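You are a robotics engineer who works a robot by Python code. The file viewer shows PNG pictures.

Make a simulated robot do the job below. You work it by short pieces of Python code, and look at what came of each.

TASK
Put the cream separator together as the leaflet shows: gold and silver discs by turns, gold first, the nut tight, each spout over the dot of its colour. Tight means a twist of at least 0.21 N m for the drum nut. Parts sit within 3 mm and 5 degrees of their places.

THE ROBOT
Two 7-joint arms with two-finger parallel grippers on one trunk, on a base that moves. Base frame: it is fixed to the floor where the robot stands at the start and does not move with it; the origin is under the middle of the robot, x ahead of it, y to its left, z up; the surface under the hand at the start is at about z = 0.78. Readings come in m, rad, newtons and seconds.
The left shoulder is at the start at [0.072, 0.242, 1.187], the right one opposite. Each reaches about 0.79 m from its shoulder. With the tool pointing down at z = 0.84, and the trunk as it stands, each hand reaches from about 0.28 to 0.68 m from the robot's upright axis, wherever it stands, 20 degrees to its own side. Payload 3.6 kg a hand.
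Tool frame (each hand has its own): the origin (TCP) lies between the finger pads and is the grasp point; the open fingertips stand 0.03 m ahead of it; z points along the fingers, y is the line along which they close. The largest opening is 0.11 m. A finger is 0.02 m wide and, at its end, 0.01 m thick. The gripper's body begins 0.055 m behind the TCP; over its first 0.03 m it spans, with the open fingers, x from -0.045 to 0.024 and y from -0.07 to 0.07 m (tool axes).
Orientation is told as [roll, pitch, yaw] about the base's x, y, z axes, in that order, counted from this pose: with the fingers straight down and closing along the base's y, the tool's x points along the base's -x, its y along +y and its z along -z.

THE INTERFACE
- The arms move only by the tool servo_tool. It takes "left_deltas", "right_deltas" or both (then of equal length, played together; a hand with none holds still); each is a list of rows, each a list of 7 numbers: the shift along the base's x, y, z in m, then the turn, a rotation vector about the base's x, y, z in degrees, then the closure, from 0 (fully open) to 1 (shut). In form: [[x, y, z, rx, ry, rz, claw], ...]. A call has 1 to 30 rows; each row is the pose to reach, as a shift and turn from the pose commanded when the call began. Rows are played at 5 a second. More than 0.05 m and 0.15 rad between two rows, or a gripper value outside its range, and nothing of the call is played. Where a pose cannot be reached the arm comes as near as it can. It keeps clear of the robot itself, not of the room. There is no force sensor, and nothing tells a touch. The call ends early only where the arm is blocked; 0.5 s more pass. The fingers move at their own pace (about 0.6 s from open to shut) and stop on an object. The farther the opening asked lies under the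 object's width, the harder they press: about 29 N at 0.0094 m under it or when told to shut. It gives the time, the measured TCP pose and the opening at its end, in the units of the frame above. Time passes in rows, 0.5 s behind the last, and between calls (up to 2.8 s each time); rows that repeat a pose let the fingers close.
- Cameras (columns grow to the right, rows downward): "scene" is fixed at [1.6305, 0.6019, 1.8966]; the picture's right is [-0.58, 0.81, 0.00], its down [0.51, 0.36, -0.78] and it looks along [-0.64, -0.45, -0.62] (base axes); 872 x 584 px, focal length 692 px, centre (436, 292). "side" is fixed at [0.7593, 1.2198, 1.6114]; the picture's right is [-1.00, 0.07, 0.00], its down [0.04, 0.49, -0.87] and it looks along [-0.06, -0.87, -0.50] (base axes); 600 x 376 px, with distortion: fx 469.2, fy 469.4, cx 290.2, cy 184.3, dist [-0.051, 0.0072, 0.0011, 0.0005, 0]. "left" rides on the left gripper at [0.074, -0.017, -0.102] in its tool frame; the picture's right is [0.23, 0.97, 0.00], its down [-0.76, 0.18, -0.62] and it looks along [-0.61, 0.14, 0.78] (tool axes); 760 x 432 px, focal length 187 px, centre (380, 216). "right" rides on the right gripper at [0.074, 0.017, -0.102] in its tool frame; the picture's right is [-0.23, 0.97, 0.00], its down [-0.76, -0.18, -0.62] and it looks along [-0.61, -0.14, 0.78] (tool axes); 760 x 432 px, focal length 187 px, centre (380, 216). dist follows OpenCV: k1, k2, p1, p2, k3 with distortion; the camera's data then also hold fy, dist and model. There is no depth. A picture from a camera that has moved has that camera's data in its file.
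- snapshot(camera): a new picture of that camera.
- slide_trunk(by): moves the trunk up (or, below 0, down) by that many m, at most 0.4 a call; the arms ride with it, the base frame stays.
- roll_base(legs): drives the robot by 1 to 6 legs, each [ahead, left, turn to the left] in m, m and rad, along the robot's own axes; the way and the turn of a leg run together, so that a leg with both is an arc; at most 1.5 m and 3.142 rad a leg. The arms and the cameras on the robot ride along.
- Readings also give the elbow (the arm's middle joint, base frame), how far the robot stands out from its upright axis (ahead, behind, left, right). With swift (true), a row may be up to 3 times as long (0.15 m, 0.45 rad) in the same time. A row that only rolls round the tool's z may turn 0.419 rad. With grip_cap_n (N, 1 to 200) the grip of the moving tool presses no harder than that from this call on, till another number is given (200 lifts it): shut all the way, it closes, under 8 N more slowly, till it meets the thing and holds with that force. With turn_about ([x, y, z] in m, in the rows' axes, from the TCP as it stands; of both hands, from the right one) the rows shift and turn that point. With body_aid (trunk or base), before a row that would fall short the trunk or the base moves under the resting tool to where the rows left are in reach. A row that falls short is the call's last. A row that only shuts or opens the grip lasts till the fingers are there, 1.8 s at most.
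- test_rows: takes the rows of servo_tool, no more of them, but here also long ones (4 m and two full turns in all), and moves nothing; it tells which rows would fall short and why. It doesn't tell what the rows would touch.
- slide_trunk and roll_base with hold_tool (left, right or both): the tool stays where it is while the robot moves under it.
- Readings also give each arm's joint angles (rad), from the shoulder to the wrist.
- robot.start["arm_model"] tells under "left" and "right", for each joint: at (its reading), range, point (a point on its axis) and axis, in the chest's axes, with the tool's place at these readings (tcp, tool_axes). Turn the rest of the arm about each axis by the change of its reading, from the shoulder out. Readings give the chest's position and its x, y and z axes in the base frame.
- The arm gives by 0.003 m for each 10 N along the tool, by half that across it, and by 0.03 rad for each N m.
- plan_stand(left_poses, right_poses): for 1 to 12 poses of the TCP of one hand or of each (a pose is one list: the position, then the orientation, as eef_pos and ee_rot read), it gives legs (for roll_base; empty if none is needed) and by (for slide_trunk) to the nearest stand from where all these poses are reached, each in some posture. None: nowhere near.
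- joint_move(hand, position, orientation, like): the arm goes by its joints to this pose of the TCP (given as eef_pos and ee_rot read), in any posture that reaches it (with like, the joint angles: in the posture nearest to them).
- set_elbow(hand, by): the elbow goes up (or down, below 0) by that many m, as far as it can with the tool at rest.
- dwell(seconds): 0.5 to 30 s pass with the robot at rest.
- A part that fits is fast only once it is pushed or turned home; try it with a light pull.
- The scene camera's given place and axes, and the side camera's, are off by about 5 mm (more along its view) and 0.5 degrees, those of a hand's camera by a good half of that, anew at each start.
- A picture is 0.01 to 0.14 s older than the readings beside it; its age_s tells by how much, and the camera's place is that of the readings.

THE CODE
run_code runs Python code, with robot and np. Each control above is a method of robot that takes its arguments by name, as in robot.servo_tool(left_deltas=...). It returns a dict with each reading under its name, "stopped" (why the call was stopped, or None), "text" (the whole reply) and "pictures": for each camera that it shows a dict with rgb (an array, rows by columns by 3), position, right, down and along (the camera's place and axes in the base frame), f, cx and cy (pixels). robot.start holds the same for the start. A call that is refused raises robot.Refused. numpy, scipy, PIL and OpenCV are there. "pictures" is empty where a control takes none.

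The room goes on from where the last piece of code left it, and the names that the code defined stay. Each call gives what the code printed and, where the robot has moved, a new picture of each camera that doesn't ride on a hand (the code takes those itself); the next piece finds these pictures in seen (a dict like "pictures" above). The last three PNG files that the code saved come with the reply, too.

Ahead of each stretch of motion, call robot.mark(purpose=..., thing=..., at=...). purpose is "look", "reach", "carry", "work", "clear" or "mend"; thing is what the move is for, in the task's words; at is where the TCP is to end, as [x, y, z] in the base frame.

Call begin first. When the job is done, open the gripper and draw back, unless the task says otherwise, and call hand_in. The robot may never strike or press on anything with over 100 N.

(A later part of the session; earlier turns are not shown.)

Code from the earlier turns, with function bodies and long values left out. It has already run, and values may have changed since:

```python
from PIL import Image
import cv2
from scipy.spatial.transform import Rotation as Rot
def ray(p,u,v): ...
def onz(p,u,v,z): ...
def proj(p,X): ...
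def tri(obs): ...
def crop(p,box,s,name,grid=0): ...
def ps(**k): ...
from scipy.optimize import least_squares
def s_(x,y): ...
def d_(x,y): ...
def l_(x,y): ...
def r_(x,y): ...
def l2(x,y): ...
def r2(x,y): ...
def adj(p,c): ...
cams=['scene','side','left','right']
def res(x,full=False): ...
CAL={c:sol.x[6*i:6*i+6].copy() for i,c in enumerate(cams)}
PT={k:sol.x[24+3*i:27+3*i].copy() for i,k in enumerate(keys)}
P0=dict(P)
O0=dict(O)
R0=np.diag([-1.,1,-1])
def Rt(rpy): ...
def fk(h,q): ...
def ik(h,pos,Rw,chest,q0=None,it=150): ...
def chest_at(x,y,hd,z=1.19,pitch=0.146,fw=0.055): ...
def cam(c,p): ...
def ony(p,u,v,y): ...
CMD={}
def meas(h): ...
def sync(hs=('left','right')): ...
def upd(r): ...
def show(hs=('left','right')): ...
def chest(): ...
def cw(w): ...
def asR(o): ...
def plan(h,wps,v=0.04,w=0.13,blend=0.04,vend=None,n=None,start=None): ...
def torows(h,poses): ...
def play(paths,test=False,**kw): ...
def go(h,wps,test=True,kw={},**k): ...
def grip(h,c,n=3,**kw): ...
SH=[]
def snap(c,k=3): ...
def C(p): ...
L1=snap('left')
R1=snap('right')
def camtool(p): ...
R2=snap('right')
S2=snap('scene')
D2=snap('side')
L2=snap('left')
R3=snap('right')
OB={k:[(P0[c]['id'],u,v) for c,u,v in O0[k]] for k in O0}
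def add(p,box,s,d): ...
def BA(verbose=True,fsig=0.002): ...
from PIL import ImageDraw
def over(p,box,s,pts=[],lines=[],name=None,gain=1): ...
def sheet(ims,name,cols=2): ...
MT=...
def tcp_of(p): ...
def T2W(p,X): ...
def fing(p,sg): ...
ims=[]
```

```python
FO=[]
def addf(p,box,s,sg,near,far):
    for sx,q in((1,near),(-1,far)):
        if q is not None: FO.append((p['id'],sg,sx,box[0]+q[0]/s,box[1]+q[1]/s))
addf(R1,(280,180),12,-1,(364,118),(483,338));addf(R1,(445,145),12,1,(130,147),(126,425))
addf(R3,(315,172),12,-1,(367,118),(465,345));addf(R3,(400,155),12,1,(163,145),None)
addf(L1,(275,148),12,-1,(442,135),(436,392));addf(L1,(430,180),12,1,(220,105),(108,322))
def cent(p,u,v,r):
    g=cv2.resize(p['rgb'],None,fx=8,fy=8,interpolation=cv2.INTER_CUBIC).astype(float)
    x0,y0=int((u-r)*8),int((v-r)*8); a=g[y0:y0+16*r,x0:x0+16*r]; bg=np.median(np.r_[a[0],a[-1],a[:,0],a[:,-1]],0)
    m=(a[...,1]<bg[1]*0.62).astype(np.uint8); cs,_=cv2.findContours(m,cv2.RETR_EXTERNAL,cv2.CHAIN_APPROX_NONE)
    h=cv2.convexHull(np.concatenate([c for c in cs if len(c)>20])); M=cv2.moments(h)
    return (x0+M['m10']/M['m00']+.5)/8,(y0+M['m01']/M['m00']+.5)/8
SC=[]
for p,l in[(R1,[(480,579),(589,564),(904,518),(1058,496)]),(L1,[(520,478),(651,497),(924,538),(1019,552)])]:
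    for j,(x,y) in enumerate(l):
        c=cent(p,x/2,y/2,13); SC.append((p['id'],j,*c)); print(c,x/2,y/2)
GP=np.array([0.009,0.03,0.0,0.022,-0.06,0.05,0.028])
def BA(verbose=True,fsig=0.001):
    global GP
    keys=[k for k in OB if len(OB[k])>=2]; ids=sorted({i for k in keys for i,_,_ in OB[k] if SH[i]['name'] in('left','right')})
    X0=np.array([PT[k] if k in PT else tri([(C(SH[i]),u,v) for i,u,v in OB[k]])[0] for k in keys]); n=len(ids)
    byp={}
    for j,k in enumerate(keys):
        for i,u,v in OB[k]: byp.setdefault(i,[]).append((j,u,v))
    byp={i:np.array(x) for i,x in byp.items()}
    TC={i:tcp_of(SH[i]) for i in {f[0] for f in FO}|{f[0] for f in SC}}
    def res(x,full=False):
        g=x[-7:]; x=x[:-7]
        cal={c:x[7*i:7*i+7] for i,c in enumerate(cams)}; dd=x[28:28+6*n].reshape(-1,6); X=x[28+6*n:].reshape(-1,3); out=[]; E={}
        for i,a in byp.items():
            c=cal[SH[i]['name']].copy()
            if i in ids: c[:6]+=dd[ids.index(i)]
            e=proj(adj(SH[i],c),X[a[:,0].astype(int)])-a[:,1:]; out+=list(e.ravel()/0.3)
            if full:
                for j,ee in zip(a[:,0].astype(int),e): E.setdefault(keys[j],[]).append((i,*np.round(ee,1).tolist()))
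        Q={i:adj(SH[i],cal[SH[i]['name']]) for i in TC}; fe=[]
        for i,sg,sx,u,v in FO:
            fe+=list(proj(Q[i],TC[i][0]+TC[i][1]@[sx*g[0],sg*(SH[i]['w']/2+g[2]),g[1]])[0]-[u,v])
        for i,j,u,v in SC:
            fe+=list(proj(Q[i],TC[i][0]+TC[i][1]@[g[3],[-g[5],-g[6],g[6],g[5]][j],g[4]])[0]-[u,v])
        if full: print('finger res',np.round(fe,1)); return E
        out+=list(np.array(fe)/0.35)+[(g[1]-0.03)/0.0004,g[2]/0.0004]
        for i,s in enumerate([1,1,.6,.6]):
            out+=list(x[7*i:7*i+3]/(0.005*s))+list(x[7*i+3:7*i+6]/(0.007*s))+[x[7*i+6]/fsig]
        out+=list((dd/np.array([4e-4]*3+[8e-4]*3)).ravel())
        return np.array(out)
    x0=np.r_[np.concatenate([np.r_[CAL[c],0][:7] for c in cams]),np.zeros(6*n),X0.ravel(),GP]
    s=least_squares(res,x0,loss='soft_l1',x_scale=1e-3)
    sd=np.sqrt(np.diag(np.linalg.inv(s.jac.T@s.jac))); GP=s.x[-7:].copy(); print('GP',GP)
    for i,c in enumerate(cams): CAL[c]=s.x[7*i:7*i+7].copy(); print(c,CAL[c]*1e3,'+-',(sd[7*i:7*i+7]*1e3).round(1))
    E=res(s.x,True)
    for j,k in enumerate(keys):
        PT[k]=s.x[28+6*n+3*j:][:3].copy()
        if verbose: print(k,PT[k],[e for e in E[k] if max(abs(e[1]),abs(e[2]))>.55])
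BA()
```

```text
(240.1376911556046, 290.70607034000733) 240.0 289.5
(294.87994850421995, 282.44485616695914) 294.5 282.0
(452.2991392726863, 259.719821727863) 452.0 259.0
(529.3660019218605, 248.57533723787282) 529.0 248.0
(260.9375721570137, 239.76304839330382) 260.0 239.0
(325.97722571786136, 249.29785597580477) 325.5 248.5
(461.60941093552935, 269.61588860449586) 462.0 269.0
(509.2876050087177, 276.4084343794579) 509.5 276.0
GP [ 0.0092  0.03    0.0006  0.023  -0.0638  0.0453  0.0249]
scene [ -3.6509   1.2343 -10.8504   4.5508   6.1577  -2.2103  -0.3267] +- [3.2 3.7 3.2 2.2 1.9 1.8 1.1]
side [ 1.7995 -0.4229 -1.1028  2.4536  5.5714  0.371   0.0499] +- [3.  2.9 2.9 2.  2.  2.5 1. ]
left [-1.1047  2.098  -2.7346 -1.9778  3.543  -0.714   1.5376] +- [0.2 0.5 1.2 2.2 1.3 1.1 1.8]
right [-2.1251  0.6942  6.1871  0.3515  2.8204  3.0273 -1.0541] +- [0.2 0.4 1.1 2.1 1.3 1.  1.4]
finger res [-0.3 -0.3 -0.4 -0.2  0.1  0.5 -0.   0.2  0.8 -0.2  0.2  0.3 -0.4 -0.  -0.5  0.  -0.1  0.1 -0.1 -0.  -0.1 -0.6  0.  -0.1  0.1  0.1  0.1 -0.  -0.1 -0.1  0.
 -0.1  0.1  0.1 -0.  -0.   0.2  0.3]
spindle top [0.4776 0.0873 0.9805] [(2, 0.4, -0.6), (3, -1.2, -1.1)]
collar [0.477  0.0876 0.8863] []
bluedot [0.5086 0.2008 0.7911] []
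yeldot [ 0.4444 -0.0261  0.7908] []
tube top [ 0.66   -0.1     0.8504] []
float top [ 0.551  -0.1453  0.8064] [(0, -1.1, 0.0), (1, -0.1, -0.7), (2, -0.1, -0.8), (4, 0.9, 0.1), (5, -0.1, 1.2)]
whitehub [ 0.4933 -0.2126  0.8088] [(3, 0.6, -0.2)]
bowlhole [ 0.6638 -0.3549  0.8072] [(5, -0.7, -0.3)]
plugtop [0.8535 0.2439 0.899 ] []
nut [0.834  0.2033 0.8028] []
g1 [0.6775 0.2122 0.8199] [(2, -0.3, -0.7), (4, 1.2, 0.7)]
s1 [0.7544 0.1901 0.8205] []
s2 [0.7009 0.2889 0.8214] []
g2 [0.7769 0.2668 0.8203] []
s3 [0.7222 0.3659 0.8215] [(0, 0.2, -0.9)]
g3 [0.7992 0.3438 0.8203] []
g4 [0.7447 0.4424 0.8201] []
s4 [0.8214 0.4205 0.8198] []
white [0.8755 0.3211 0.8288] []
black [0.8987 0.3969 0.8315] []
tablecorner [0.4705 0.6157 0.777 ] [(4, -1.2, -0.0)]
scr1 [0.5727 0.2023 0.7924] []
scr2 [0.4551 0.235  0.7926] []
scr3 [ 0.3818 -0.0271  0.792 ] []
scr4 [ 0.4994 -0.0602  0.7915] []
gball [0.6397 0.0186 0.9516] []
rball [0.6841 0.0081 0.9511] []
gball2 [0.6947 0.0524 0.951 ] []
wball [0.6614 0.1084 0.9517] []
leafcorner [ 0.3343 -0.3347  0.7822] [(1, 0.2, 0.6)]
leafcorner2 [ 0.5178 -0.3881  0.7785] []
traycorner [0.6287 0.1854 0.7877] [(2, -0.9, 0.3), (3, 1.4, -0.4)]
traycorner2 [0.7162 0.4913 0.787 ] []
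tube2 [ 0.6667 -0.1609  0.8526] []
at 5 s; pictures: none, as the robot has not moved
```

```python
from scipy.ndimage import map_coordinates, gaussian_filter1d
def circ(c,r,n=72,Rm=None,a0=0,a1=360):
    a=np.radians(np.linspace(a0,a1,n,endpoint=(a1-a0<360))); X=np.c_[r*np.cos(a),r*np.sin(a),0*a]
    return np.array(c)+(X if Rm is None else X@Rm.T)
def samp(p,uv):
    return np.stack([map_coordinates(p['rgb'][...,k].astype(float),[uv[...,1]-.5,uv[...,0]-.5],order=3,mode='nearest') for k in range(3)],-1)
def fitc(views,c,r,free='xyr',rng=2.5,n=90,mode='edge',feat=None,Rm=None,iters=3,verbose=True):
    """views: pic or (pic,a0,a1)."""
    x=np.r_[c,r].astype(float); fi=['xyzr'.index(k) for k in free]
    views=[v if isinstance(v,tuple) else (v,0,360) for v in views]; Q=[C(v[0]) for v in views]
    for it in range(iters):
        D_=[]
        for (p,a0,a1),q in zip(views,Q):
            uv=proj(q,circ(x[:3],x[3],n,Rm,a0,a1)); t=proj(q,circ(x[:3],x[3],n,Rm,a0+.5,a1+.5))-uv; t/=np.linalg.norm(t,axis=1)[:,None]
            nr=np.c_[t[:,1],-t[:,0]]; nr*=np.sign(np.sum(nr*(uv-proj(q,x[:3])),1))[:,None]
            rr=rng if it==0 else min(rng,1.5); s=np.arange(-rr-.5,rr+.51,0.125)
            I=samp(p,uv[:,None]+s[None,:,None]*nr[:,None])
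            if feat is not None: I=feat(I)[...,None]
            if mode=='ridge': g=I.mean(-1); g=g-g.min(1)[:,None]
            else:
                G=gaussian_filter1d(I,2,axis=1,order=1,mode='nearest')*8
                g=np.linalg.norm(G,axis=-1) if mode=='edge' else (G.mean(-1)*(1 if mode=='up' else -1))
            j=g[:,4:-4].argmax(1)+4; w=g[np.arange(n),j]; ok=(j>4)&(j<len(s)-5)&(w>max(3,0.3*np.median(w)))
            D_.append((uv+s[j][:,None]*nr,nr,ok))
        def rs(y):
            z=x.copy(); z[fi]=y
            return np.concatenate([np.sum((proj(q,circ(z[:3],z[3],n,Rm,v[1],v[2]))-e)*nr,1)[ok] for v,q,(e,nr,ok) in zip(views,Q,D_)])
        s_=least_squares(rs,x[fi],loss='cauchy',f_scale=0.25,x_scale=1e-3); x[fi]=s_.x
    if verbose: print('circle',x.round(5),'n',len(s_.fun),'mad px',np.median(np.abs(s_.fun)).round(2))
    return x
def view(p,X,half=45,s=6,**k):
    u,v=proj(C(p),X)[0]; b=(int(u)-half,int(v)-half,int(u)+half,int(v)+half); return over(p,b,s,**k)
x=fitc([R3,L2,S2],[0.6667,-0.1609,0.795],0.036,free='xyzr',mode='ridge',rng=3)
sheet([view(p,x[:3],lines=[circ(x[:3],x[3]),circ([*x[:2],.8515],.007,20),circ([*x[:2],.779],x[3]+.001)]) for p in(R3,L2,S2,D2)],'a.png')
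```

```text
circle [ 0.6668 -0.1606  0.7967  0.0391] n 241 mad px 0.26
at 5 s; pictures: a.png
```

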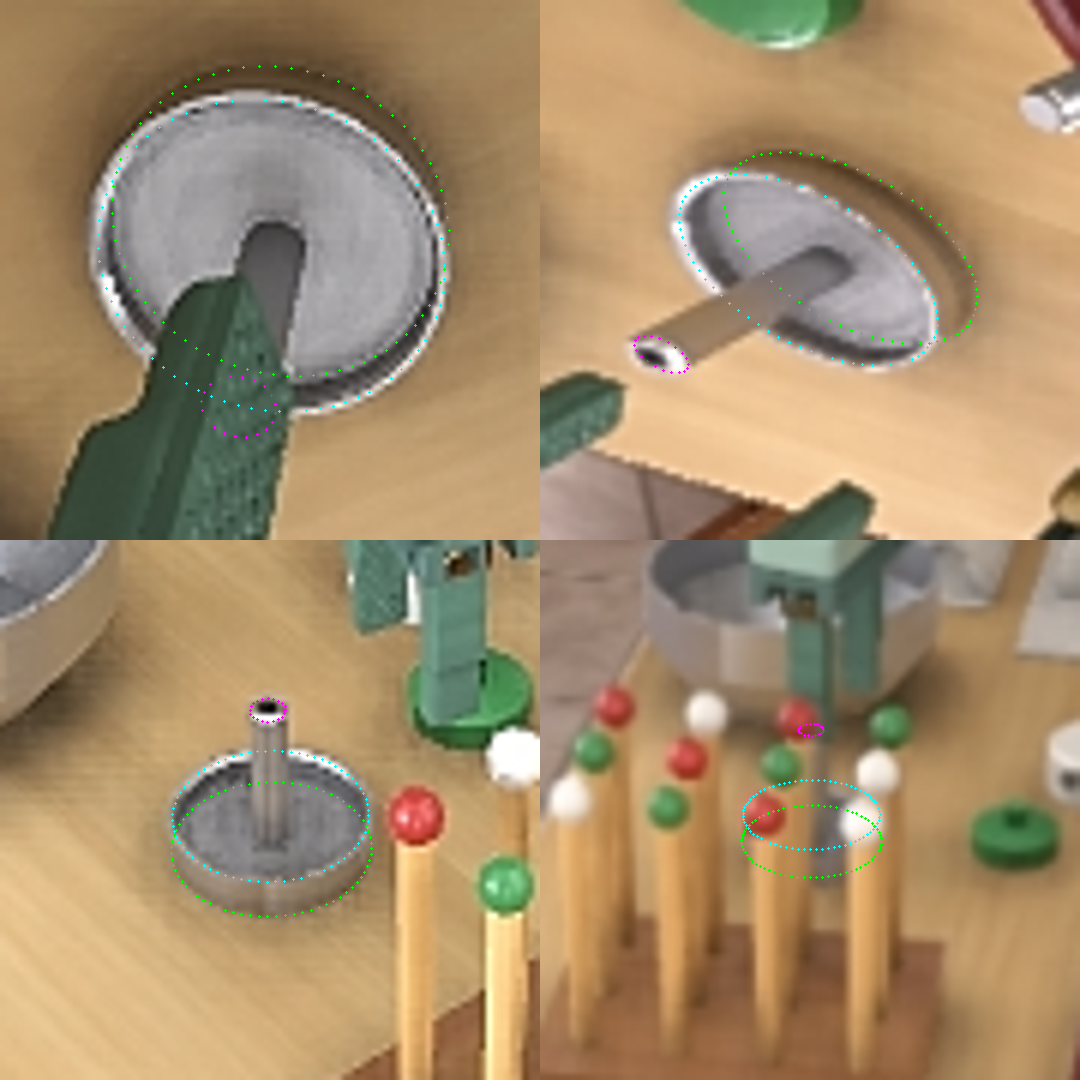

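```python
def csync(h,p=None):
    p=p or snap(h,1); CMD[h]=tcp_of(p); return p
def rpy(Rm): return Rot.from_matrix(Rm@R0.T).as_euler('xyz')
csync('right',R3); print(CMD['right'][0],rpy(CMD['right'][1]))
robot.mark(purpose='reach',thing='drum bottom',at=[0.6667,-0.1607,0.842])
go('right',[([0.6667,-0.1607,0.905],-0.5),([0.6667,-0.1607,0.842],-0.5,cw(0.04))],blend=0.025,v=0.03)
show(['right'])
```

```text
[ 0.6569 -0.0968  0.9285] [ 0.0001  0.0037 -0.4975]
right [0.6647, -0.1618, 0.8432] [-0.004, -0.001, -0.502] w 0.0394 err mm [-2.  -1.1  1.2] q [1.915, 0.321, -1.841, 1.007, -1.89, 1.679, -2.487]
at 7 s; pictures: scene, side
```

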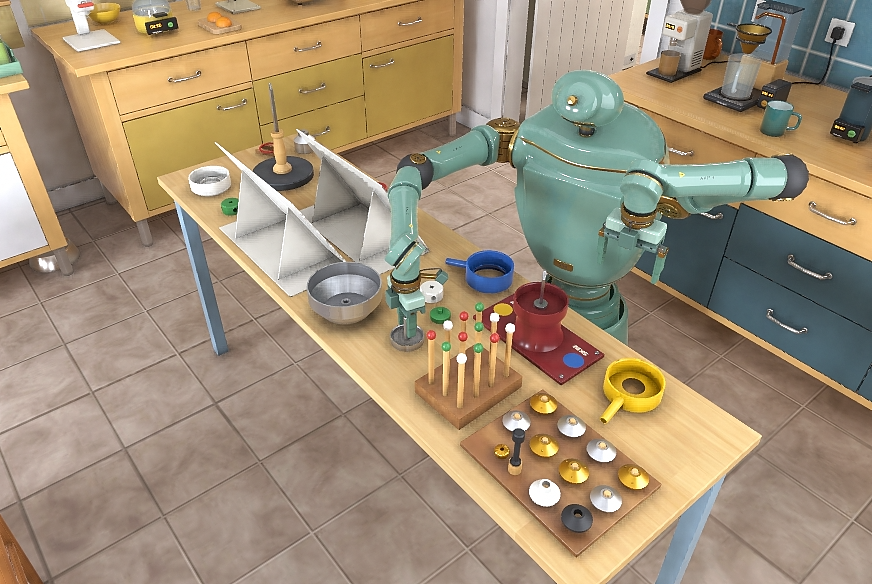

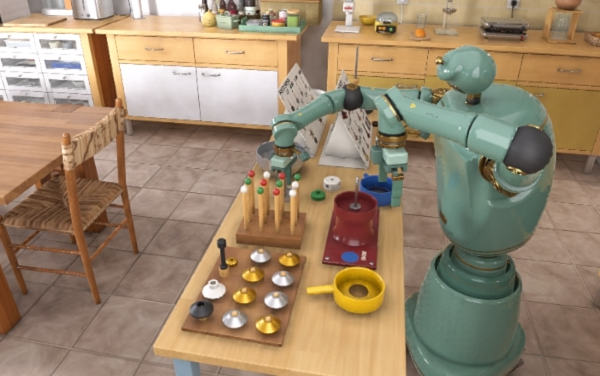

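```python
R4=snap('right');L4=snap('left');S4=snap('scene'); t,Rm=tcp_of(R4); print(t,rpy(Rm))
x=fitc([R4],[0.6667,-0.1607,0.7967],0.0391,free='xyr',mode='ridge',rng=3)
sheet([view(p,x[:3]+[0,0,.025],60,5,lines=[circ(x[:3],x[3]),circ([*x[:2],.8515],.007,20),circ([*x[:2],.779],x[3]+.001)]) for p in(R4,L4,S4)],'a.png')
```

```text
[ 0.6654 -0.1625  0.8436] [-0.005   0.0015 -0.5014]
circle [ 0.6667 -0.1616  0.7967  0.0388] n 57 mad px 0.27
at 7 s; pictures: a.png
```

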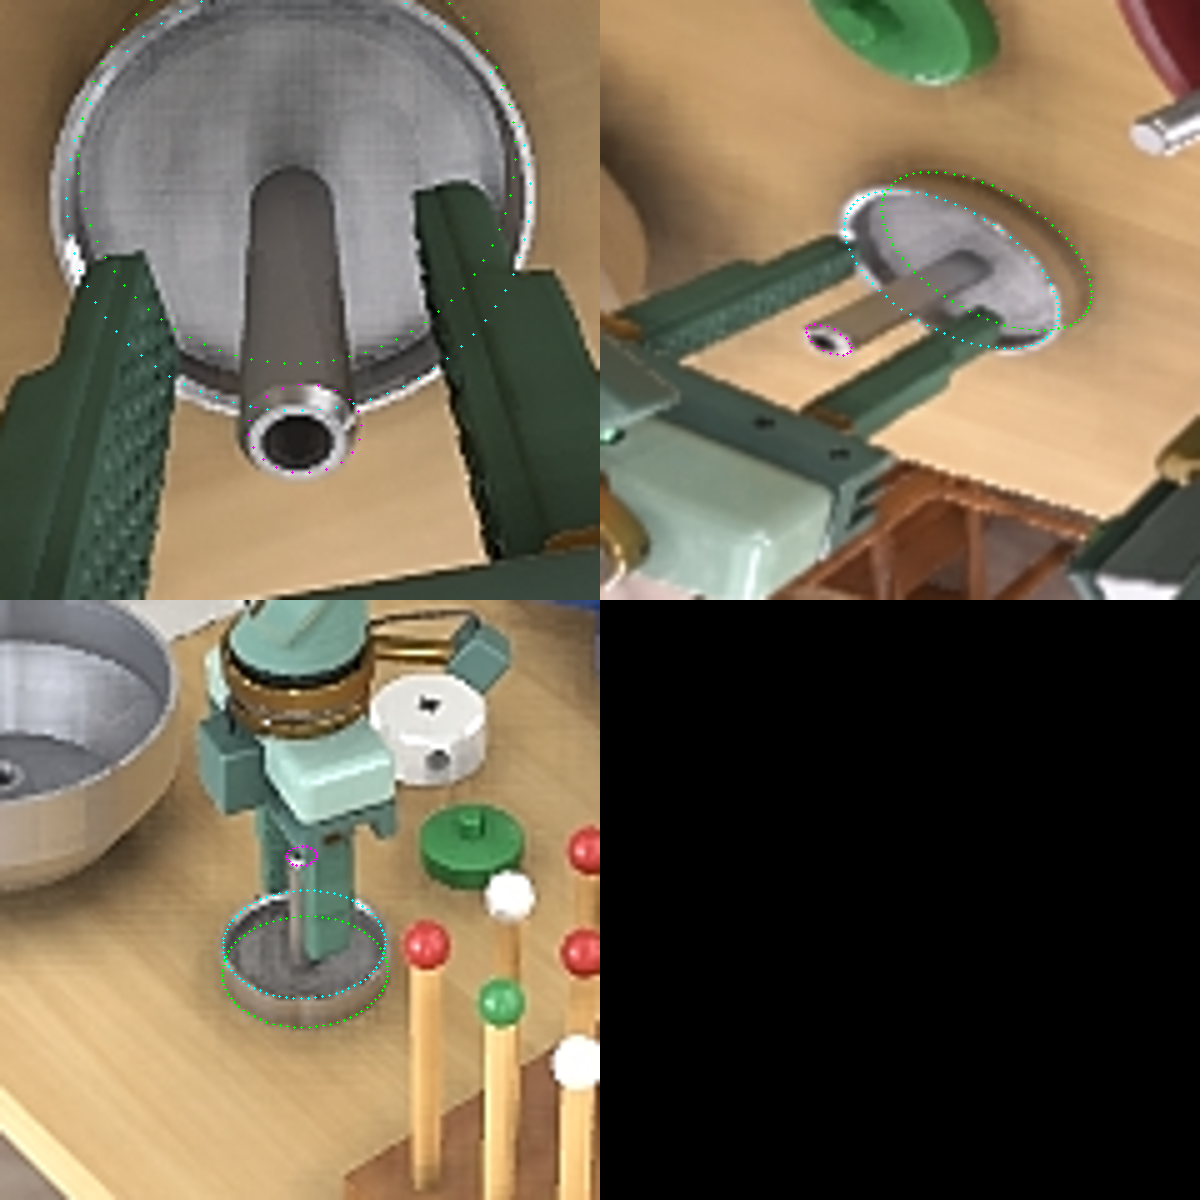

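```python
x1=fitc([(R4,0,360),R3],[0.6667,-0.1612,0.7967],0.0412,free='xyzr',mode='ridge',rng=3)
x2=fitc([R4,L4],[0.6667,-0.1615,0.8515],0.0043,free='xyzr',mode='up',rng=2,n=30)
x3=fitc([R4],[0.6667,-0.1615,0.8515],0.0043,free='xyr',mode='up',rng=2,n=30)
sheet([view(R4,x1[:3],65,5,lines=[circ(x1[:3],x1[3])]),view(R4,x2[:3],16,20,lines=[circ(x2[:3],x2[3],30)]),view(L1,PT['spindle top'],16,20,lines=[circ(PT['spindle top'],.004,20)]),view(R1,PT['spindle top'],16,20,lines=[circ(PT['spindle top'],.004,20)])],'a.png')
```

```text
circle [ 0.6652 -0.1587  0.8012  0.0386] n 120 mad px 0.26
circle [ 0.6669 -0.1629  0.8529  0.0044] n 60 mad px 0.11
circle [ 0.6677 -0.1636  0.8515  0.0045] n 30 mad px 0.07
at 7 s; pictures: a.png
```

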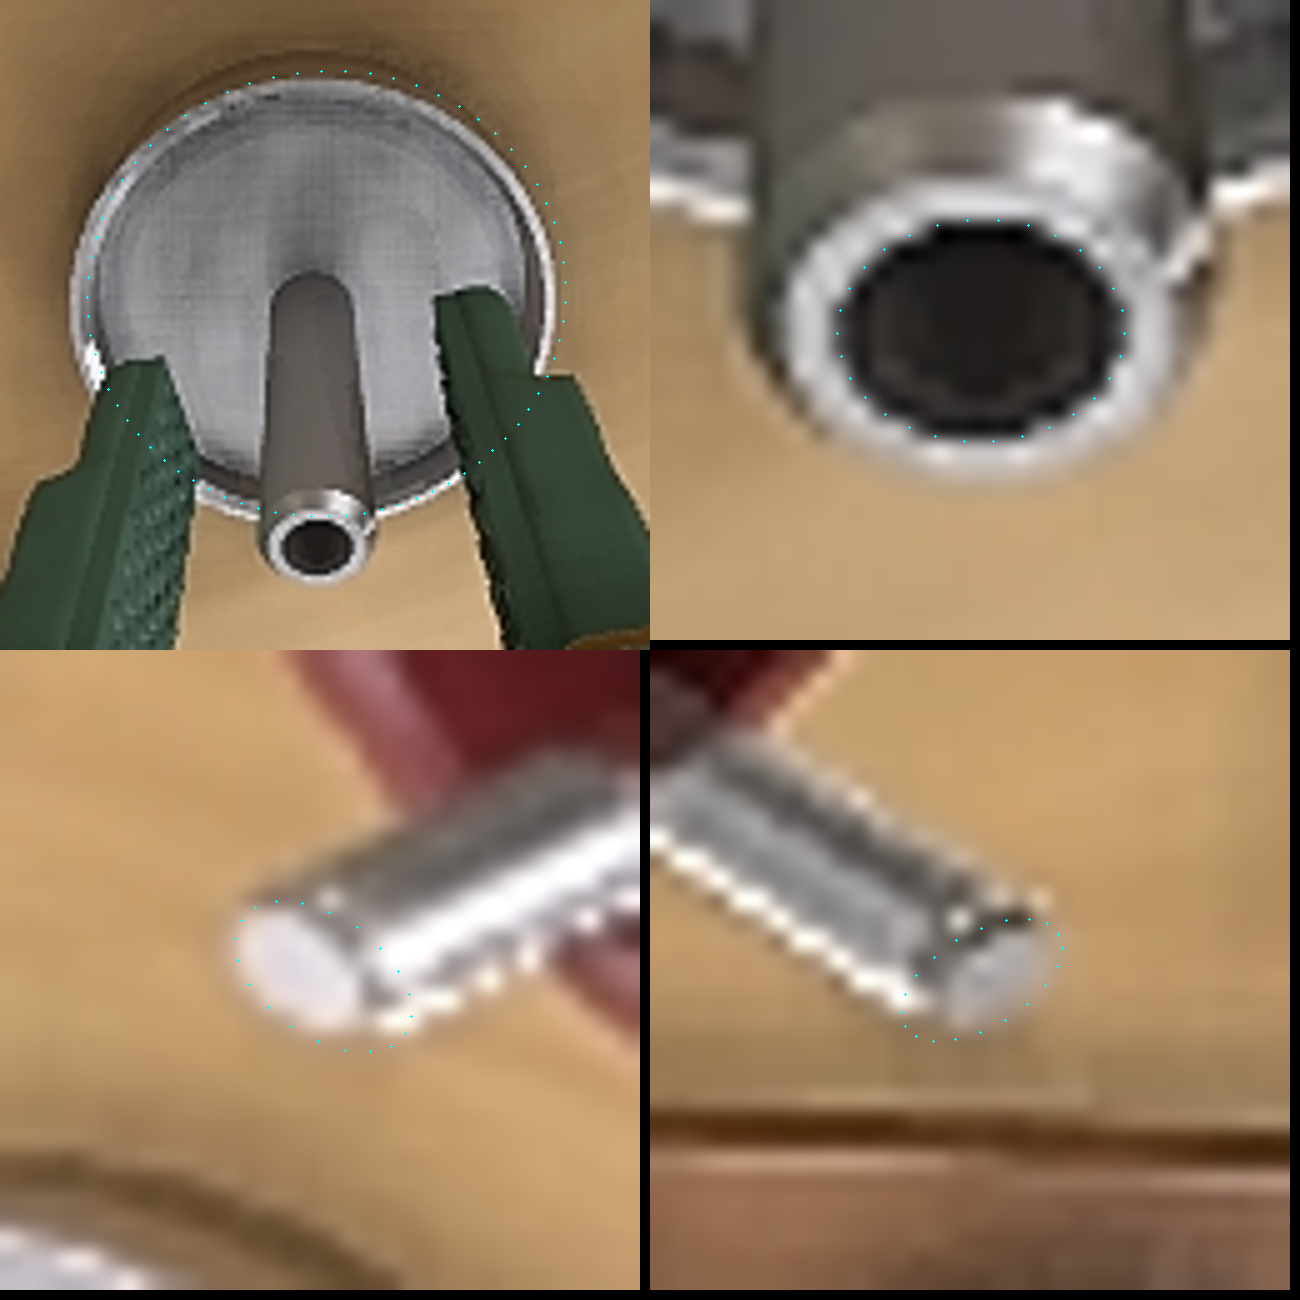

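```python
grip('right',1.0,n=2); show(['right'])
R5=snap('right')
robot.mark(purpose='carry',thing='drum bottom',at=[0.4776,0.0874,0.951])
p=CMD['right'][0]
pr=plan('right',[([p[0],p[1],0.93],-0.5),([0.58,-0.06,1.07],-0.5),([0.478,0.03,1.085],-0.5)],blend=0.06)
pl=plan('left',[([0.45,0.305,1.075],[0,0,0])],n=len(pr))
if play({'right':pr,'left':pl},test=True): play({'right':pr,'left':pl})
show()
```

```text
right [0.6651, -0.161, 0.8427] [-0.002, 0.001, -0.502] w 0.0146 err mm [-1.6 -0.3  0.7] q [1.913, 0.319, -1.84, 1.004, -1.888, 1.677, -2.489]
test: every row is in reach
left [0.4504, 0.3065, 1.0743] [0.0, 0.004, -0.001] w 0.1098 err mm [ 0.4  1.5 -0.7] q [2.738, 1.028, -2.018, 1.913, 2.861, -2.183, 1.597]
right [0.4754, 0.0299, 1.0871] [-0.002, -0.003, -0.502] w 0.0146 err mm [-2.6 -0.1  2.1] q [2.386, 0.091, -1.576, 1.4, -1.766, 2.105, -2.016]
at 12 s; pictures: scene, side
```

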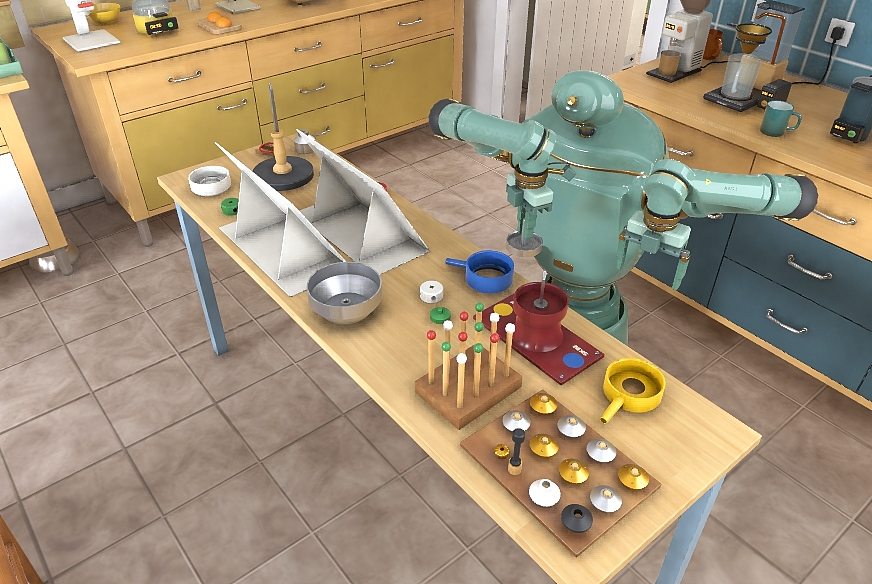

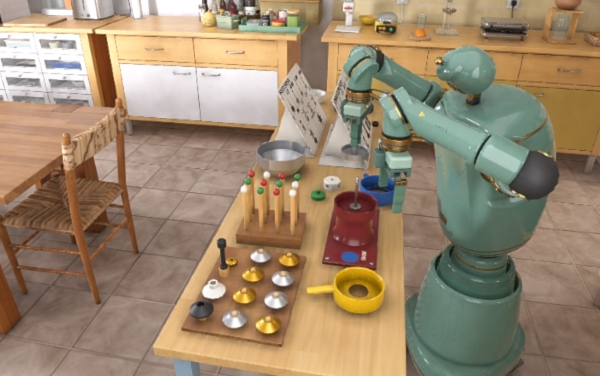

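```python
R6=snap('right');L6=snap('left');S6=snap('scene');D6=snap('side'); t,Rm=tcp_of(R6); print(t,rpy(Rm))
crop(R6,(280,60,560,280),5,'a.png');crop(L6,(20,20,380,280),4,'b.png')
```

```text
[0.4769 0.0295 1.0862] [-0.0047  0.001  -0.5024]
at 12 s; pictures: a.png, b.png
```

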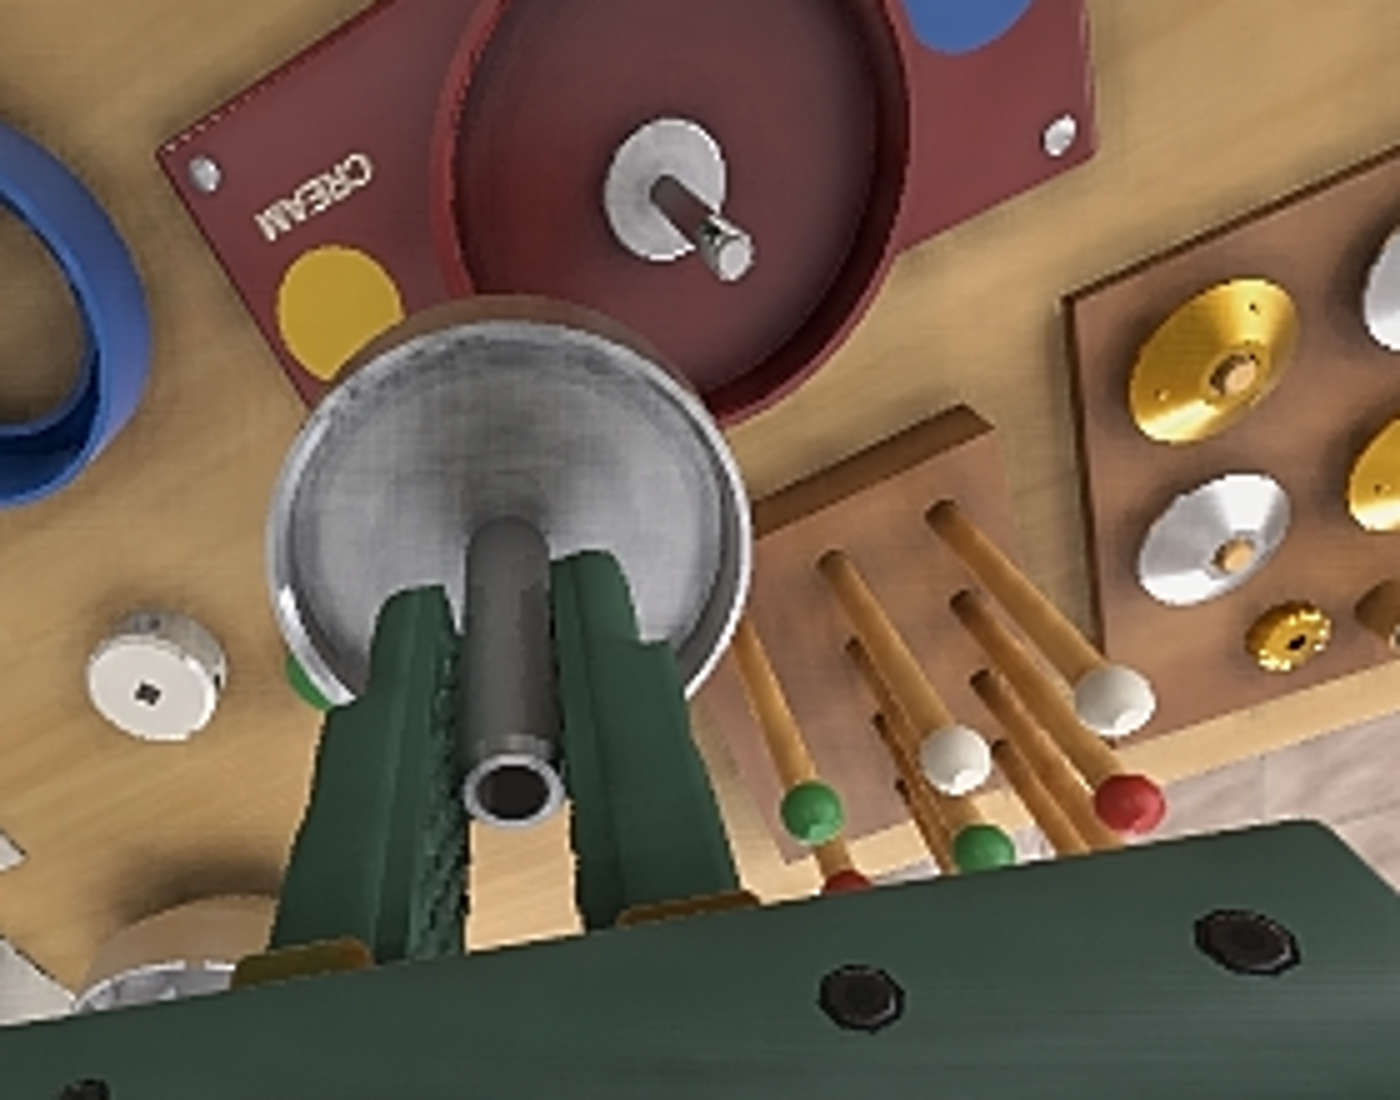

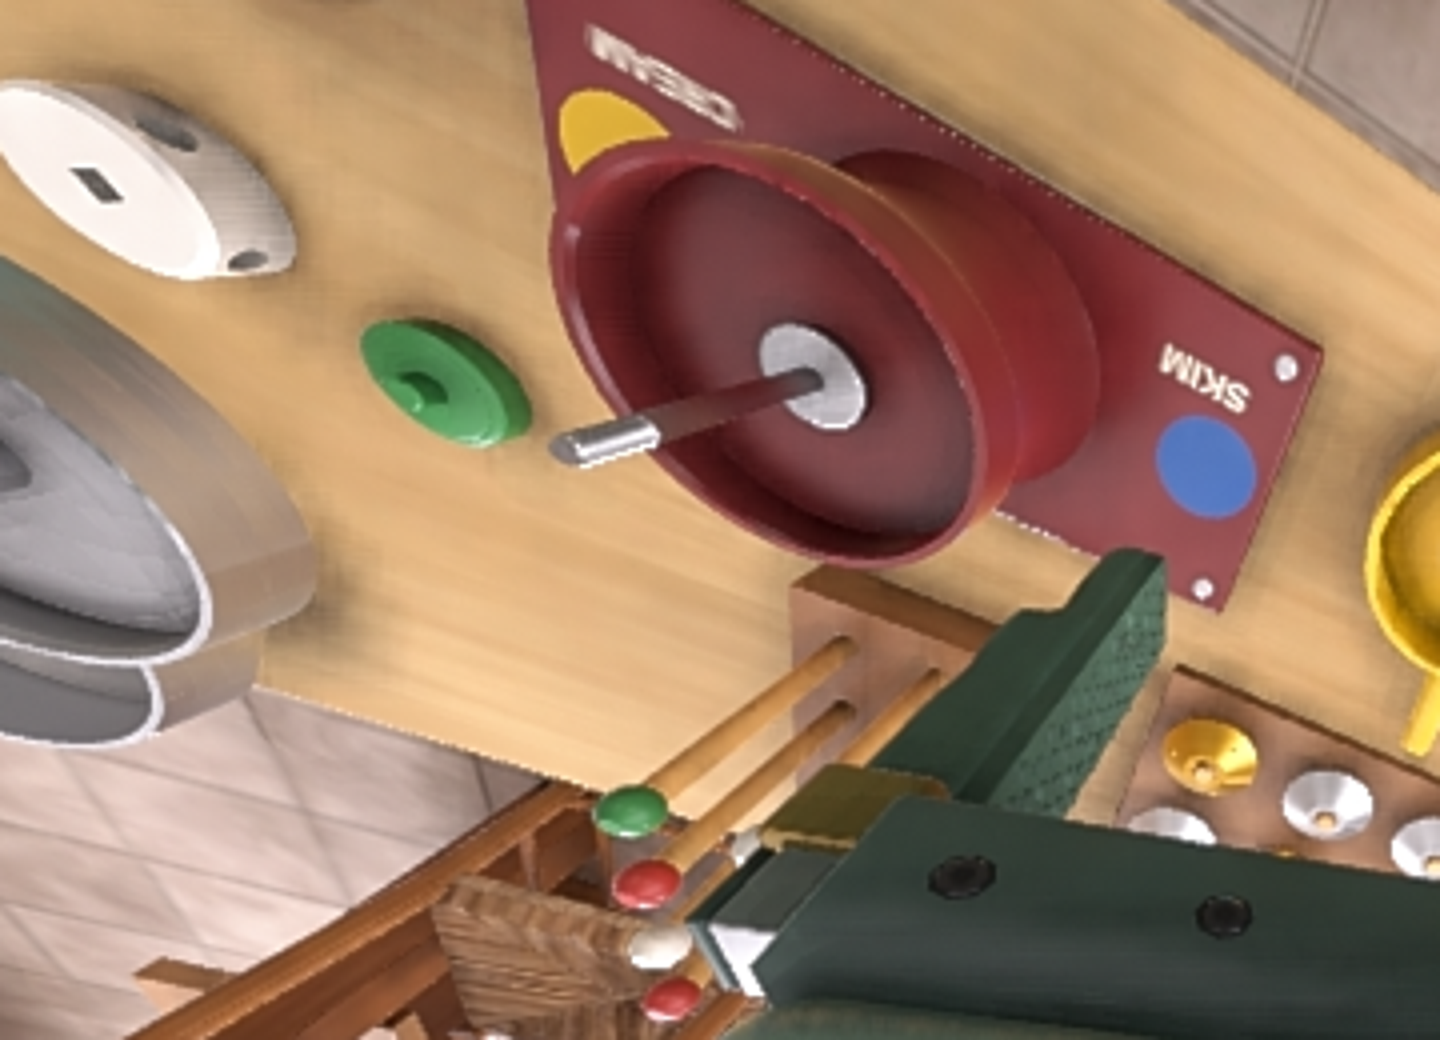

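```python
add(R6,(280,60),5,{'whitehub':(147,693),'spindle top':(734,257),'scr1':(1059,135),'scr3':(204,174),'gball':(811,812),'wball':(1114,701),'g1':(1238,374),'s1':(1237,555),'nut':(1297,643),'traycorner':(1070,303)})
add(L6,(20,20),4,{'whitehub':(97,185),'spindle top':(564,450),'scr1':(1203,588),'scr2':(1286,367),'gball':(632,811),'rball':(648,883),'g1':(1204,773),'s2':(1326,821)})
OB['float top']=[o for o in OB['float top'] if o[0] in (R3['id'],)]
OB['traycorner']=[]
OB['spindle top']=[o for o in OB['spindle top'] if o[0] in (0,1,R6['id'],L6['id'])]
OB['spindle top']+=[]
def uv0(p,X,half): 
    return (proj(C(p),X)[0]).astype(int)-half
b=uv0(L1,PT['spindle top'],16); OB['spindle top'].append((L1['id'],b[0]+297/20,b[1]+(968-650)/20))
b=uv0(R1,PT['spindle top'],16); OB['spindle top'].append((R1['id'],b[0]+(997-650)/20,b[1]+(975-650)/20))
HP=[P0['left'],P0['right'],L1,R1,L6,R6]
xc=fitc(HP,PT['collar'],0.0165,free='xyzr',mode='down',rng=3)
fy=lambda I:(I[...,0]+I[...,1])/2-I[...,2]; fb=lambda I:I[...,2]-I[...,0]
xy_=fitc([P0['right'],R1,P0['left'],R6],PT['yeldot'],0.021,free='xyzr',mode='down',feat=lambda I:I[...,1],rng=3)
xb=fitc([P0['left'],L1,L6,P0['scene'],P0['side']],PT['bluedot'],0.021,free='xyzr',mode='down',feat=fb,rng=3)
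def setobs(k,p,X):
    OB[k]=[o for o in OB.get(k,[]) if o[0]!=p['id']]+[(p['id'],*proj(C(p),X)[0])]
for p in HP: setobs('collar',p,fitc([p],xc[:3],xc[3],free='xy',mode='down',rng=2)[:3])
for p in [P0['right'],R1,P0['left'],R6,P0['scene']]: setobs('yeldot',p,fitc([p],xy_[:3],xy_[3],free='xy',mode='down',feat=lambda I:I[...,1],rng=2)[:3])
for p in [P0['left'],L1,L6,P0['scene'],P0['side']]: setobs('bluedot',p,fitc([p],xb[:3],xb[3],free='xy',mode='down',feat=fb,rng=2)[:3])
import inspect
```

```text
circle [0.4776 0.0874 0.8865 0.0162] n 502 mad px 0.25
circle [ 0.4456 -0.0265  0.7905  0.0242] n 335 mad px 0.14
circle [0.509  0.201  0.7914 0.024 ] n 450 mad px 0.13
circle [0.4782 0.0876 0.8865 0.0162] n 84 mad px 0.12
circle [0.478  0.0871 0.8865 0.0162] n 83 mad px 0.12
circle [0.4771 0.0875 0.8865 0.0162] n 83 mad px 0.12
circle [0.4768 0.0873 0.8865 0.0162] n 84 mad px 0.14
circle [0.4781 0.087  0.8865 0.0162] n 84 mad px 0.12
circle [0.4776 0.0875 0.8865 0.0162] n 84 mad px 0.12
circle [ 0.4459 -0.0267  0.7905  0.0242] n 90 mad px 0.12
circle [ 0.4449 -0.0261  0.7905  0.0242] n 90 mad px 0.12
circle [ 0.4461 -0.0266  0.7905  0.0242] n 82 mad px 0.12
circle [ 0.4454 -0.0264  0.7905  0.0242] n 74 mad px 0.12
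circle [ 0.4444 -0.0264  0.7905  0.0242] n 82 mad px 0.12
circle [0.5096 0.2015 0.7914 0.024 ] n 90 mad px 0.0
circle [0.5085 0.2009 0.7914 0.024 ] n 90 mad px 0.0
circle [0.5093 0.2008 0.7914 0.024 ] n 90 mad px 0.0
circle [0.509  0.2009 0.7914 0.024 ] n 90 mad px 0.01
circle [0.5081 0.2016 0.7914 0.024 ] n 90 mad px 0.13
at 12 s; pictures: none, as the robot has not moved
```

```python
BA(verbose=False)
for k in['collar','spindle top','bluedot','yeldot']: print(k,PT[k])
a=fitc([(R4,20,260)],[0.6663,-0.1623,0.797],0.0395,free='xyr',mode='ridge',rng=3)
t,Rm=tcp_of(R6)
b=fitc([(R6,20,280),(L6,0,180)],t+[0,0,-0.0466],0.0395,free='xyzr',mode='ridge',rng=4)
b2=fitc([(R6,20,280)],t+[0,0,-0.0466],0.0395,free='xyr',mode='ridge',rng=4)
c=fitc([R6],t+[0,0,0.010],0.0044,free='xyr',mode='up',rng=3,n=30)
e=fitc([(R6,100,200),(L6,20,170)],t+[0,0,-0.0646],0.041,free='xyzr',mode='edge',rng=3)
print(t)
ln=[circ(b[:3],b[3]),circ(c[:3],c[3],24),circ(e[:3],e[3])]
sheet([view(R6,b[:3],65,5,lines=ln),over(L6,(0,70,130,200),5,lines=ln),view(S6,b[:3],32,10,lines=ln),view(D6,b[:3],32,10,lines=ln)],'a.png')
```

```text
GP [ 0.0092  0.03    0.0006  0.0227 -0.0636  0.0455  0.025 ]
scene [ -1.4346   2.4231 -10.3933   5.0736   4.9912  -2.7798  -0.3094] +- [2.9 3.6 3.  2.1 1.8 1.7 1.1]
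side [ 2.1318 -0.4539 -0.7955  2.2451  5.2581  0.7001  0.0704] +- [2.9 2.9 2.7 2.  2.1 2.4 1. ]
left [-1.2638  2.0536 -2.6067 -2.2803  4.4442 -0.3315  0.6015] +- [0.2 0.4 1.1 1.9 1.2 1.  1.1]
right [-2.0687  0.6522  6.2475  0.1878  2.8648  2.9078 -0.6065] +- [0.2 0.4 1.  1.9 1.3 1.  1.1]
finger res [-0.4 -0.3 -0.5 -0.2  0.1  0.5 -0.   0.2  0.7 -0.2  0.1  0.3 -0.4 -0.  -0.4  0.  -0.1  0.1 -0.2 -0.  -0.1 -0.7  0.  -0.2  0.1  0.1  0.2 -0.  -0.1 -0.  -0.
 -0.   0.1  0.1  0.  -0.1  0.1  0.2]
collar [0.4776 0.0877 0.8863]
spindle top [0.4773 0.0873 0.9813]
bluedot [0.5089 0.2014 0.7914]
yeldot [ 0.4454 -0.0261  0.7912]
circle [ 0.6666 -0.1627  0.797   0.0397] n 58 mad px 0.12
circle [0.4775 0.0291 1.0404 0.0397] n 125 mad px 0.24
circle [0.4776 0.0289 1.0396 0.0398] n 69 mad px 0.13
circle [0.4775 0.0291 1.0962 0.0044] n 30 mad px 0.03
circle [0.4778 0.029  1.0226 0.0407] n 154 mad px 0.13
[0.4769 0.0295 1.0862]
at 12 s; pictures: a.png
```

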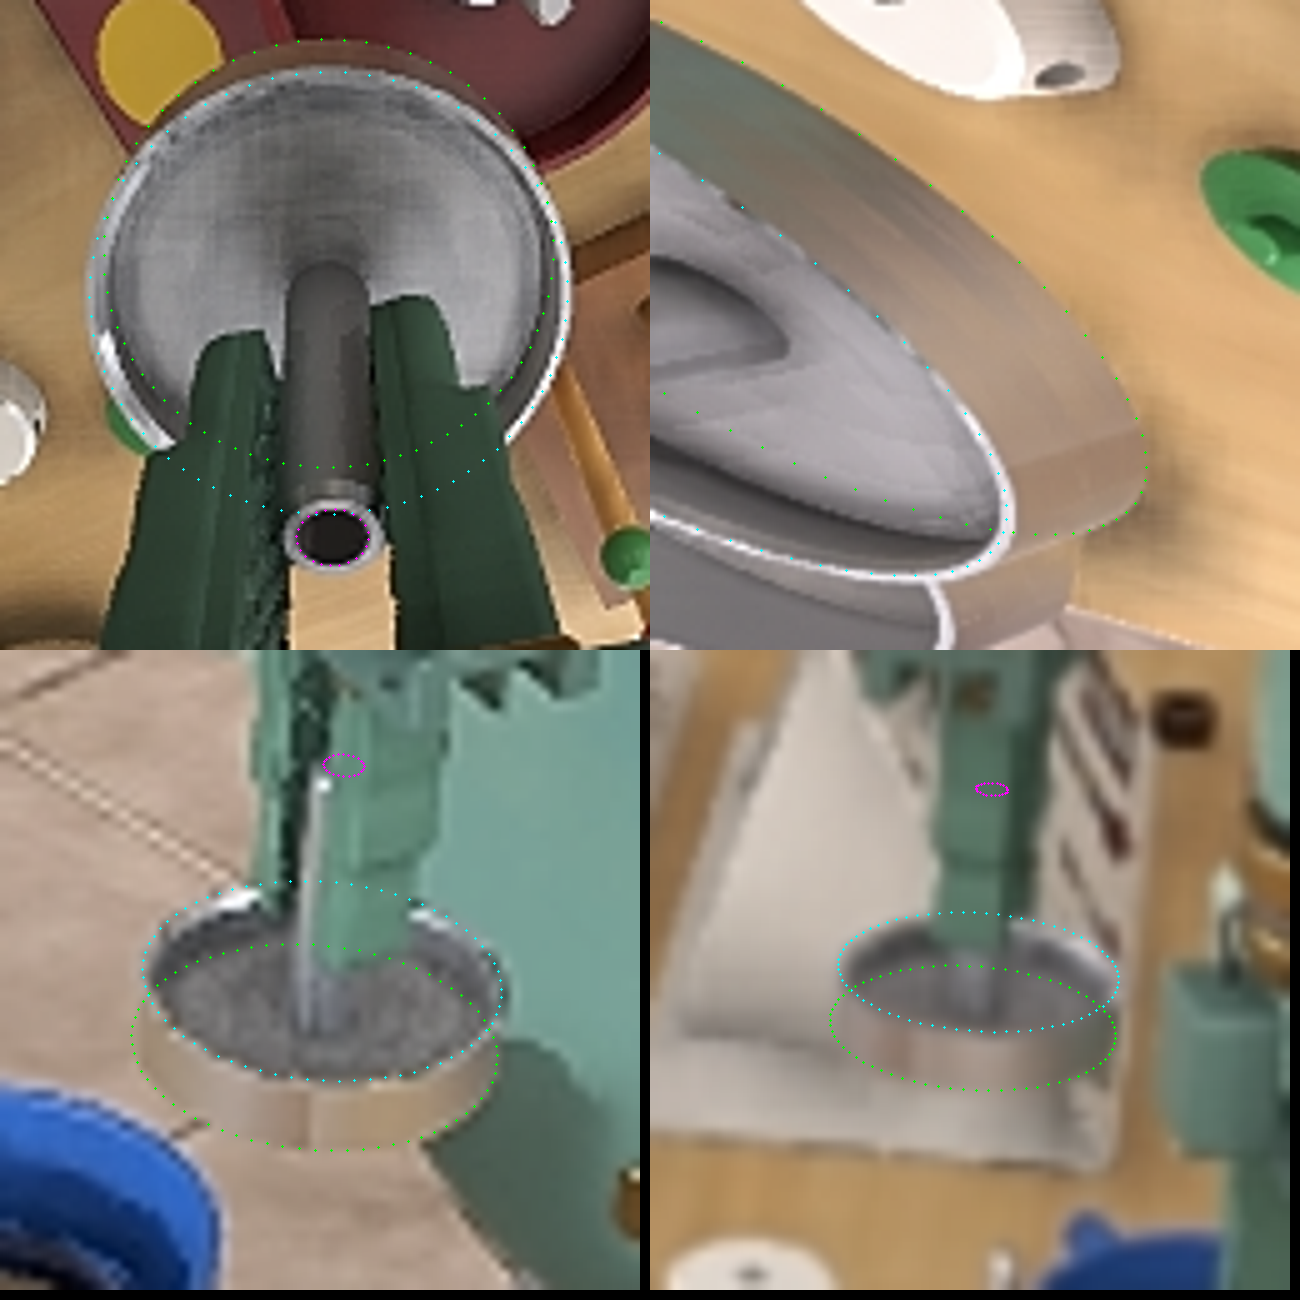

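```python
AX=np.array([0.4775,0.0875])
p=CMD['right'][0]+[AX[0]-0.4776,AX[1]-0.0291,0]
go('right',[(p+[0,0,-0.012],),(p+[0,0,-0.036],)],blend=0.015,v=0.025); show(['right'])
```

```text
right [0.4755, 0.0874, 1.0497] [-0.002, -0.003, -0.502] w 0.0146 err mm [-2.4 -1.   0.7] q [2.318, -0.082, -1.59, 1.276, -1.784, 2.03, -1.944]
at 13 s; pictures: scene, side
```

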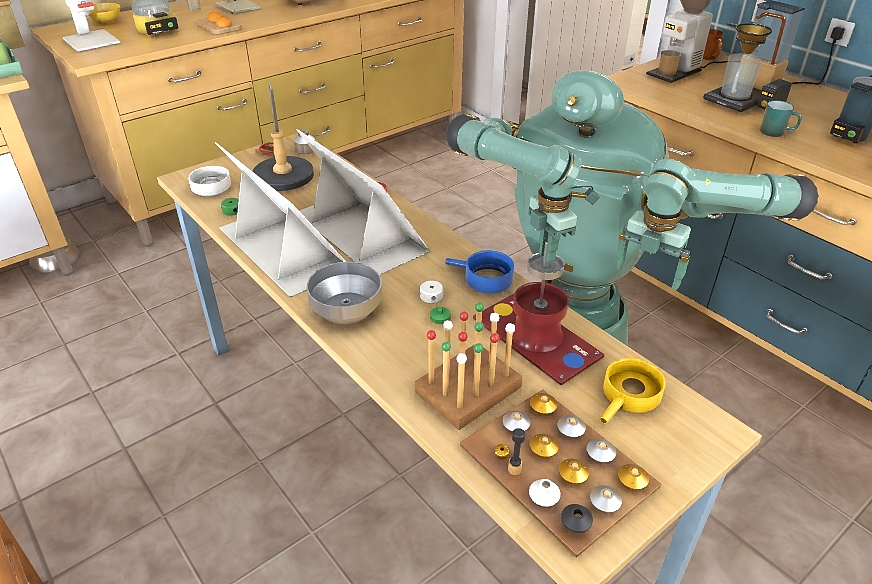

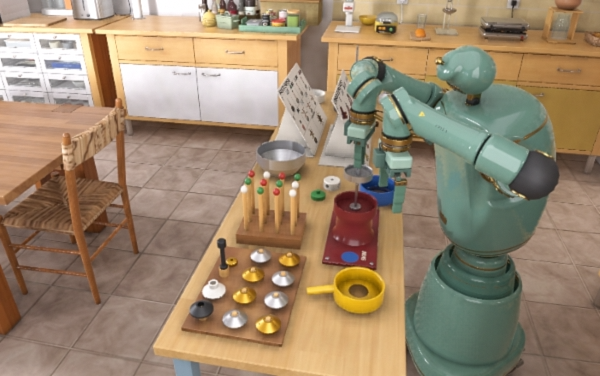

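```python
R7=snap('right');L7=snap('left'); t,Rm=tcp_of(R7); print(t,rpy(Rm),CMD['right'][0])
b=fitc([(R7,20,280),(L7,0,360)],t+[0,0,-0.0462],0.0397,free='xyzr',mode='ridge',rng=3)
b2=fitc([(R7,20,280)],t+[0,0,-0.0462],0.0397,free='xy',mode='ridge',rng=3)
b3=fitc([(L7,0,360)],t+[0,0,-0.0462],0.0397,free='xy',mode='ridge',rng=3)
e=fitc([(R7,100,200),(L7,20,170)],t+[0,0,-0.064],0.0407,free='xyz',mode='edge',rng=3)
fitc([L7],xc[:3],xc[3],free='xy',mode='down');fitc([R7],xc[:3],xc[3],free='xy',mode='down');fitc([R7],xy_[:3],xy_[3],free='xy',mode='down',feat=lambda I:I[...,1])
ln=[circ(b[:3],b[3]),circ(e[:3],e[3]),circ(xc[:3],xc[3]),np.array([[*AX,.886],[*AX,.9813]])]
sheet([view(R7,e[:3],110,3,lines=ln),over(L7,(20,20,280,240),3,lines=ln)],'a.png')
```

```text
[0.4762 0.0877 1.0483] [-0.0053 -0.001  -0.5033] [0.4779 0.0884 1.049 ]
circle [0.4766 0.0873 1.003  0.0396] n 123 mad px 0.26
circle [0.4768 0.0872 1.0021 0.0397] n 72 mad px 0.13
circle [0.4784 0.0864 1.0021 0.0397] n 65 mad px 0.27
circle [0.4771 0.0872 0.9851 0.0407] n 170 mad px 0.12
circle [0.4782 0.087  0.8865 0.0162] n 82 mad px 0.13
circle [0.4786 0.0874 0.8865 0.0162] n 56 mad px 0.47
circle [ 0.4455 -0.0267  0.7905  0.0242] n 66 mad px 0.13
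at 13 s; pictures: a.png
```

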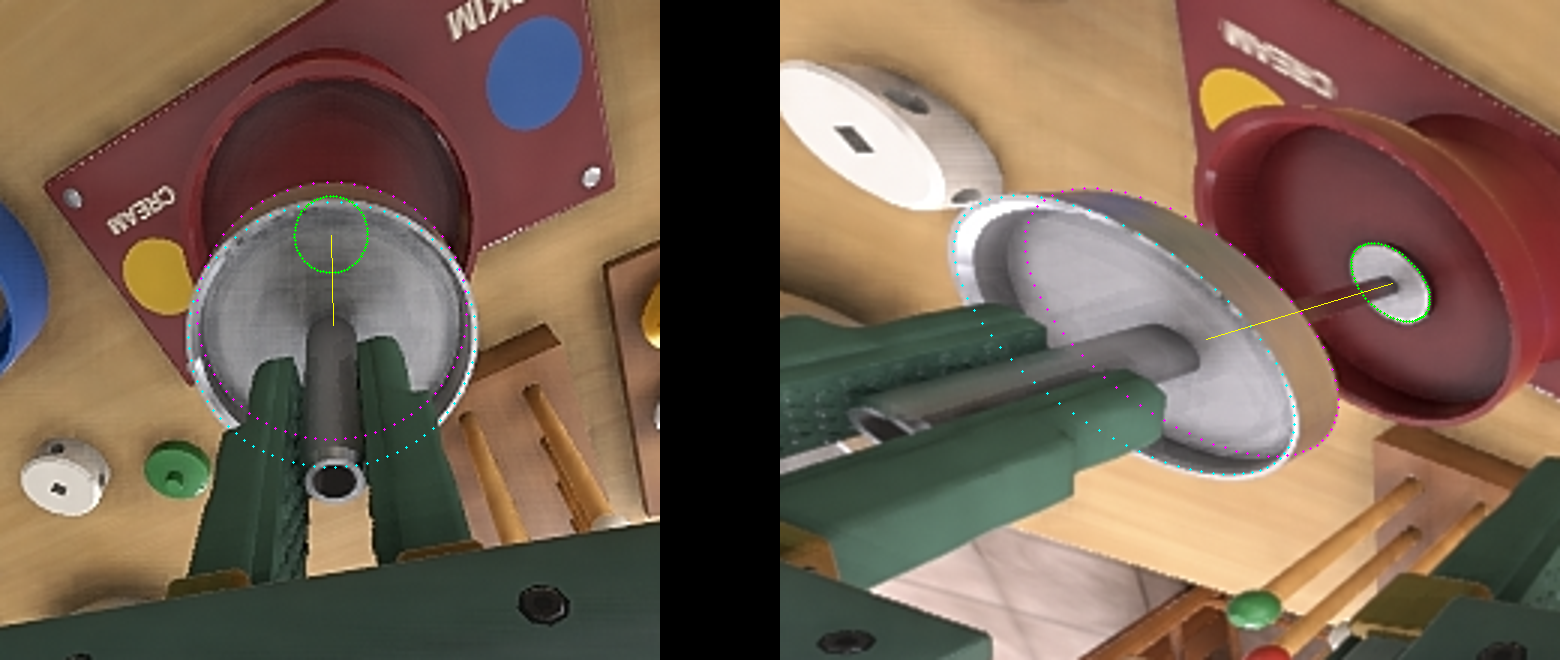

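```python
def bore(p,guess_z=0.010):
    t,Rm=tcp_of(p); c=fitc([p],t+[0,0,guess_z],0.0044,free='xyr',mode='up',rng=4,n=30,verbose=False); return proj(C(p),c[:3])[0]
b0=bore(R7)
p=CMD['right'][0]+[0.0005,0.0002,0]
go('right',[(p+[0,0,-0.003],),(p+[0,0,-0.013],)],blend=0.002,v=0.005); show(['right'])
q=snap('right',1); print(b0,bore(q))
err=meas('right')[0]-CMD['right'][0]
if err[2]<0.0025 and np.linalg.norm(bore(q)-b0)<0.7:
    go('right',[(p+[0,0,-0.0985],)],v=0.015); show(['right'])
```

```text
right [0.4763, 0.0881, 1.0368] [-0.002, -0.003, -0.502] w 0.0146 err mm [-2.1 -0.5  0.8] q [2.293, -0.077, -1.595, 1.297, -1.792, 2.005, -1.92]
[382.5427 218.6516] [382.5623 218.6971]
right [0.4774, 0.0891, 0.9513] [-0.002, -0.003, -0.502] w 0.0146 err mm [-1.   0.5  0.8] q [2.096, -0.056, -1.628, 1.419, -1.906, 1.871, -1.772]
at 17 s; pictures: scene, side
```

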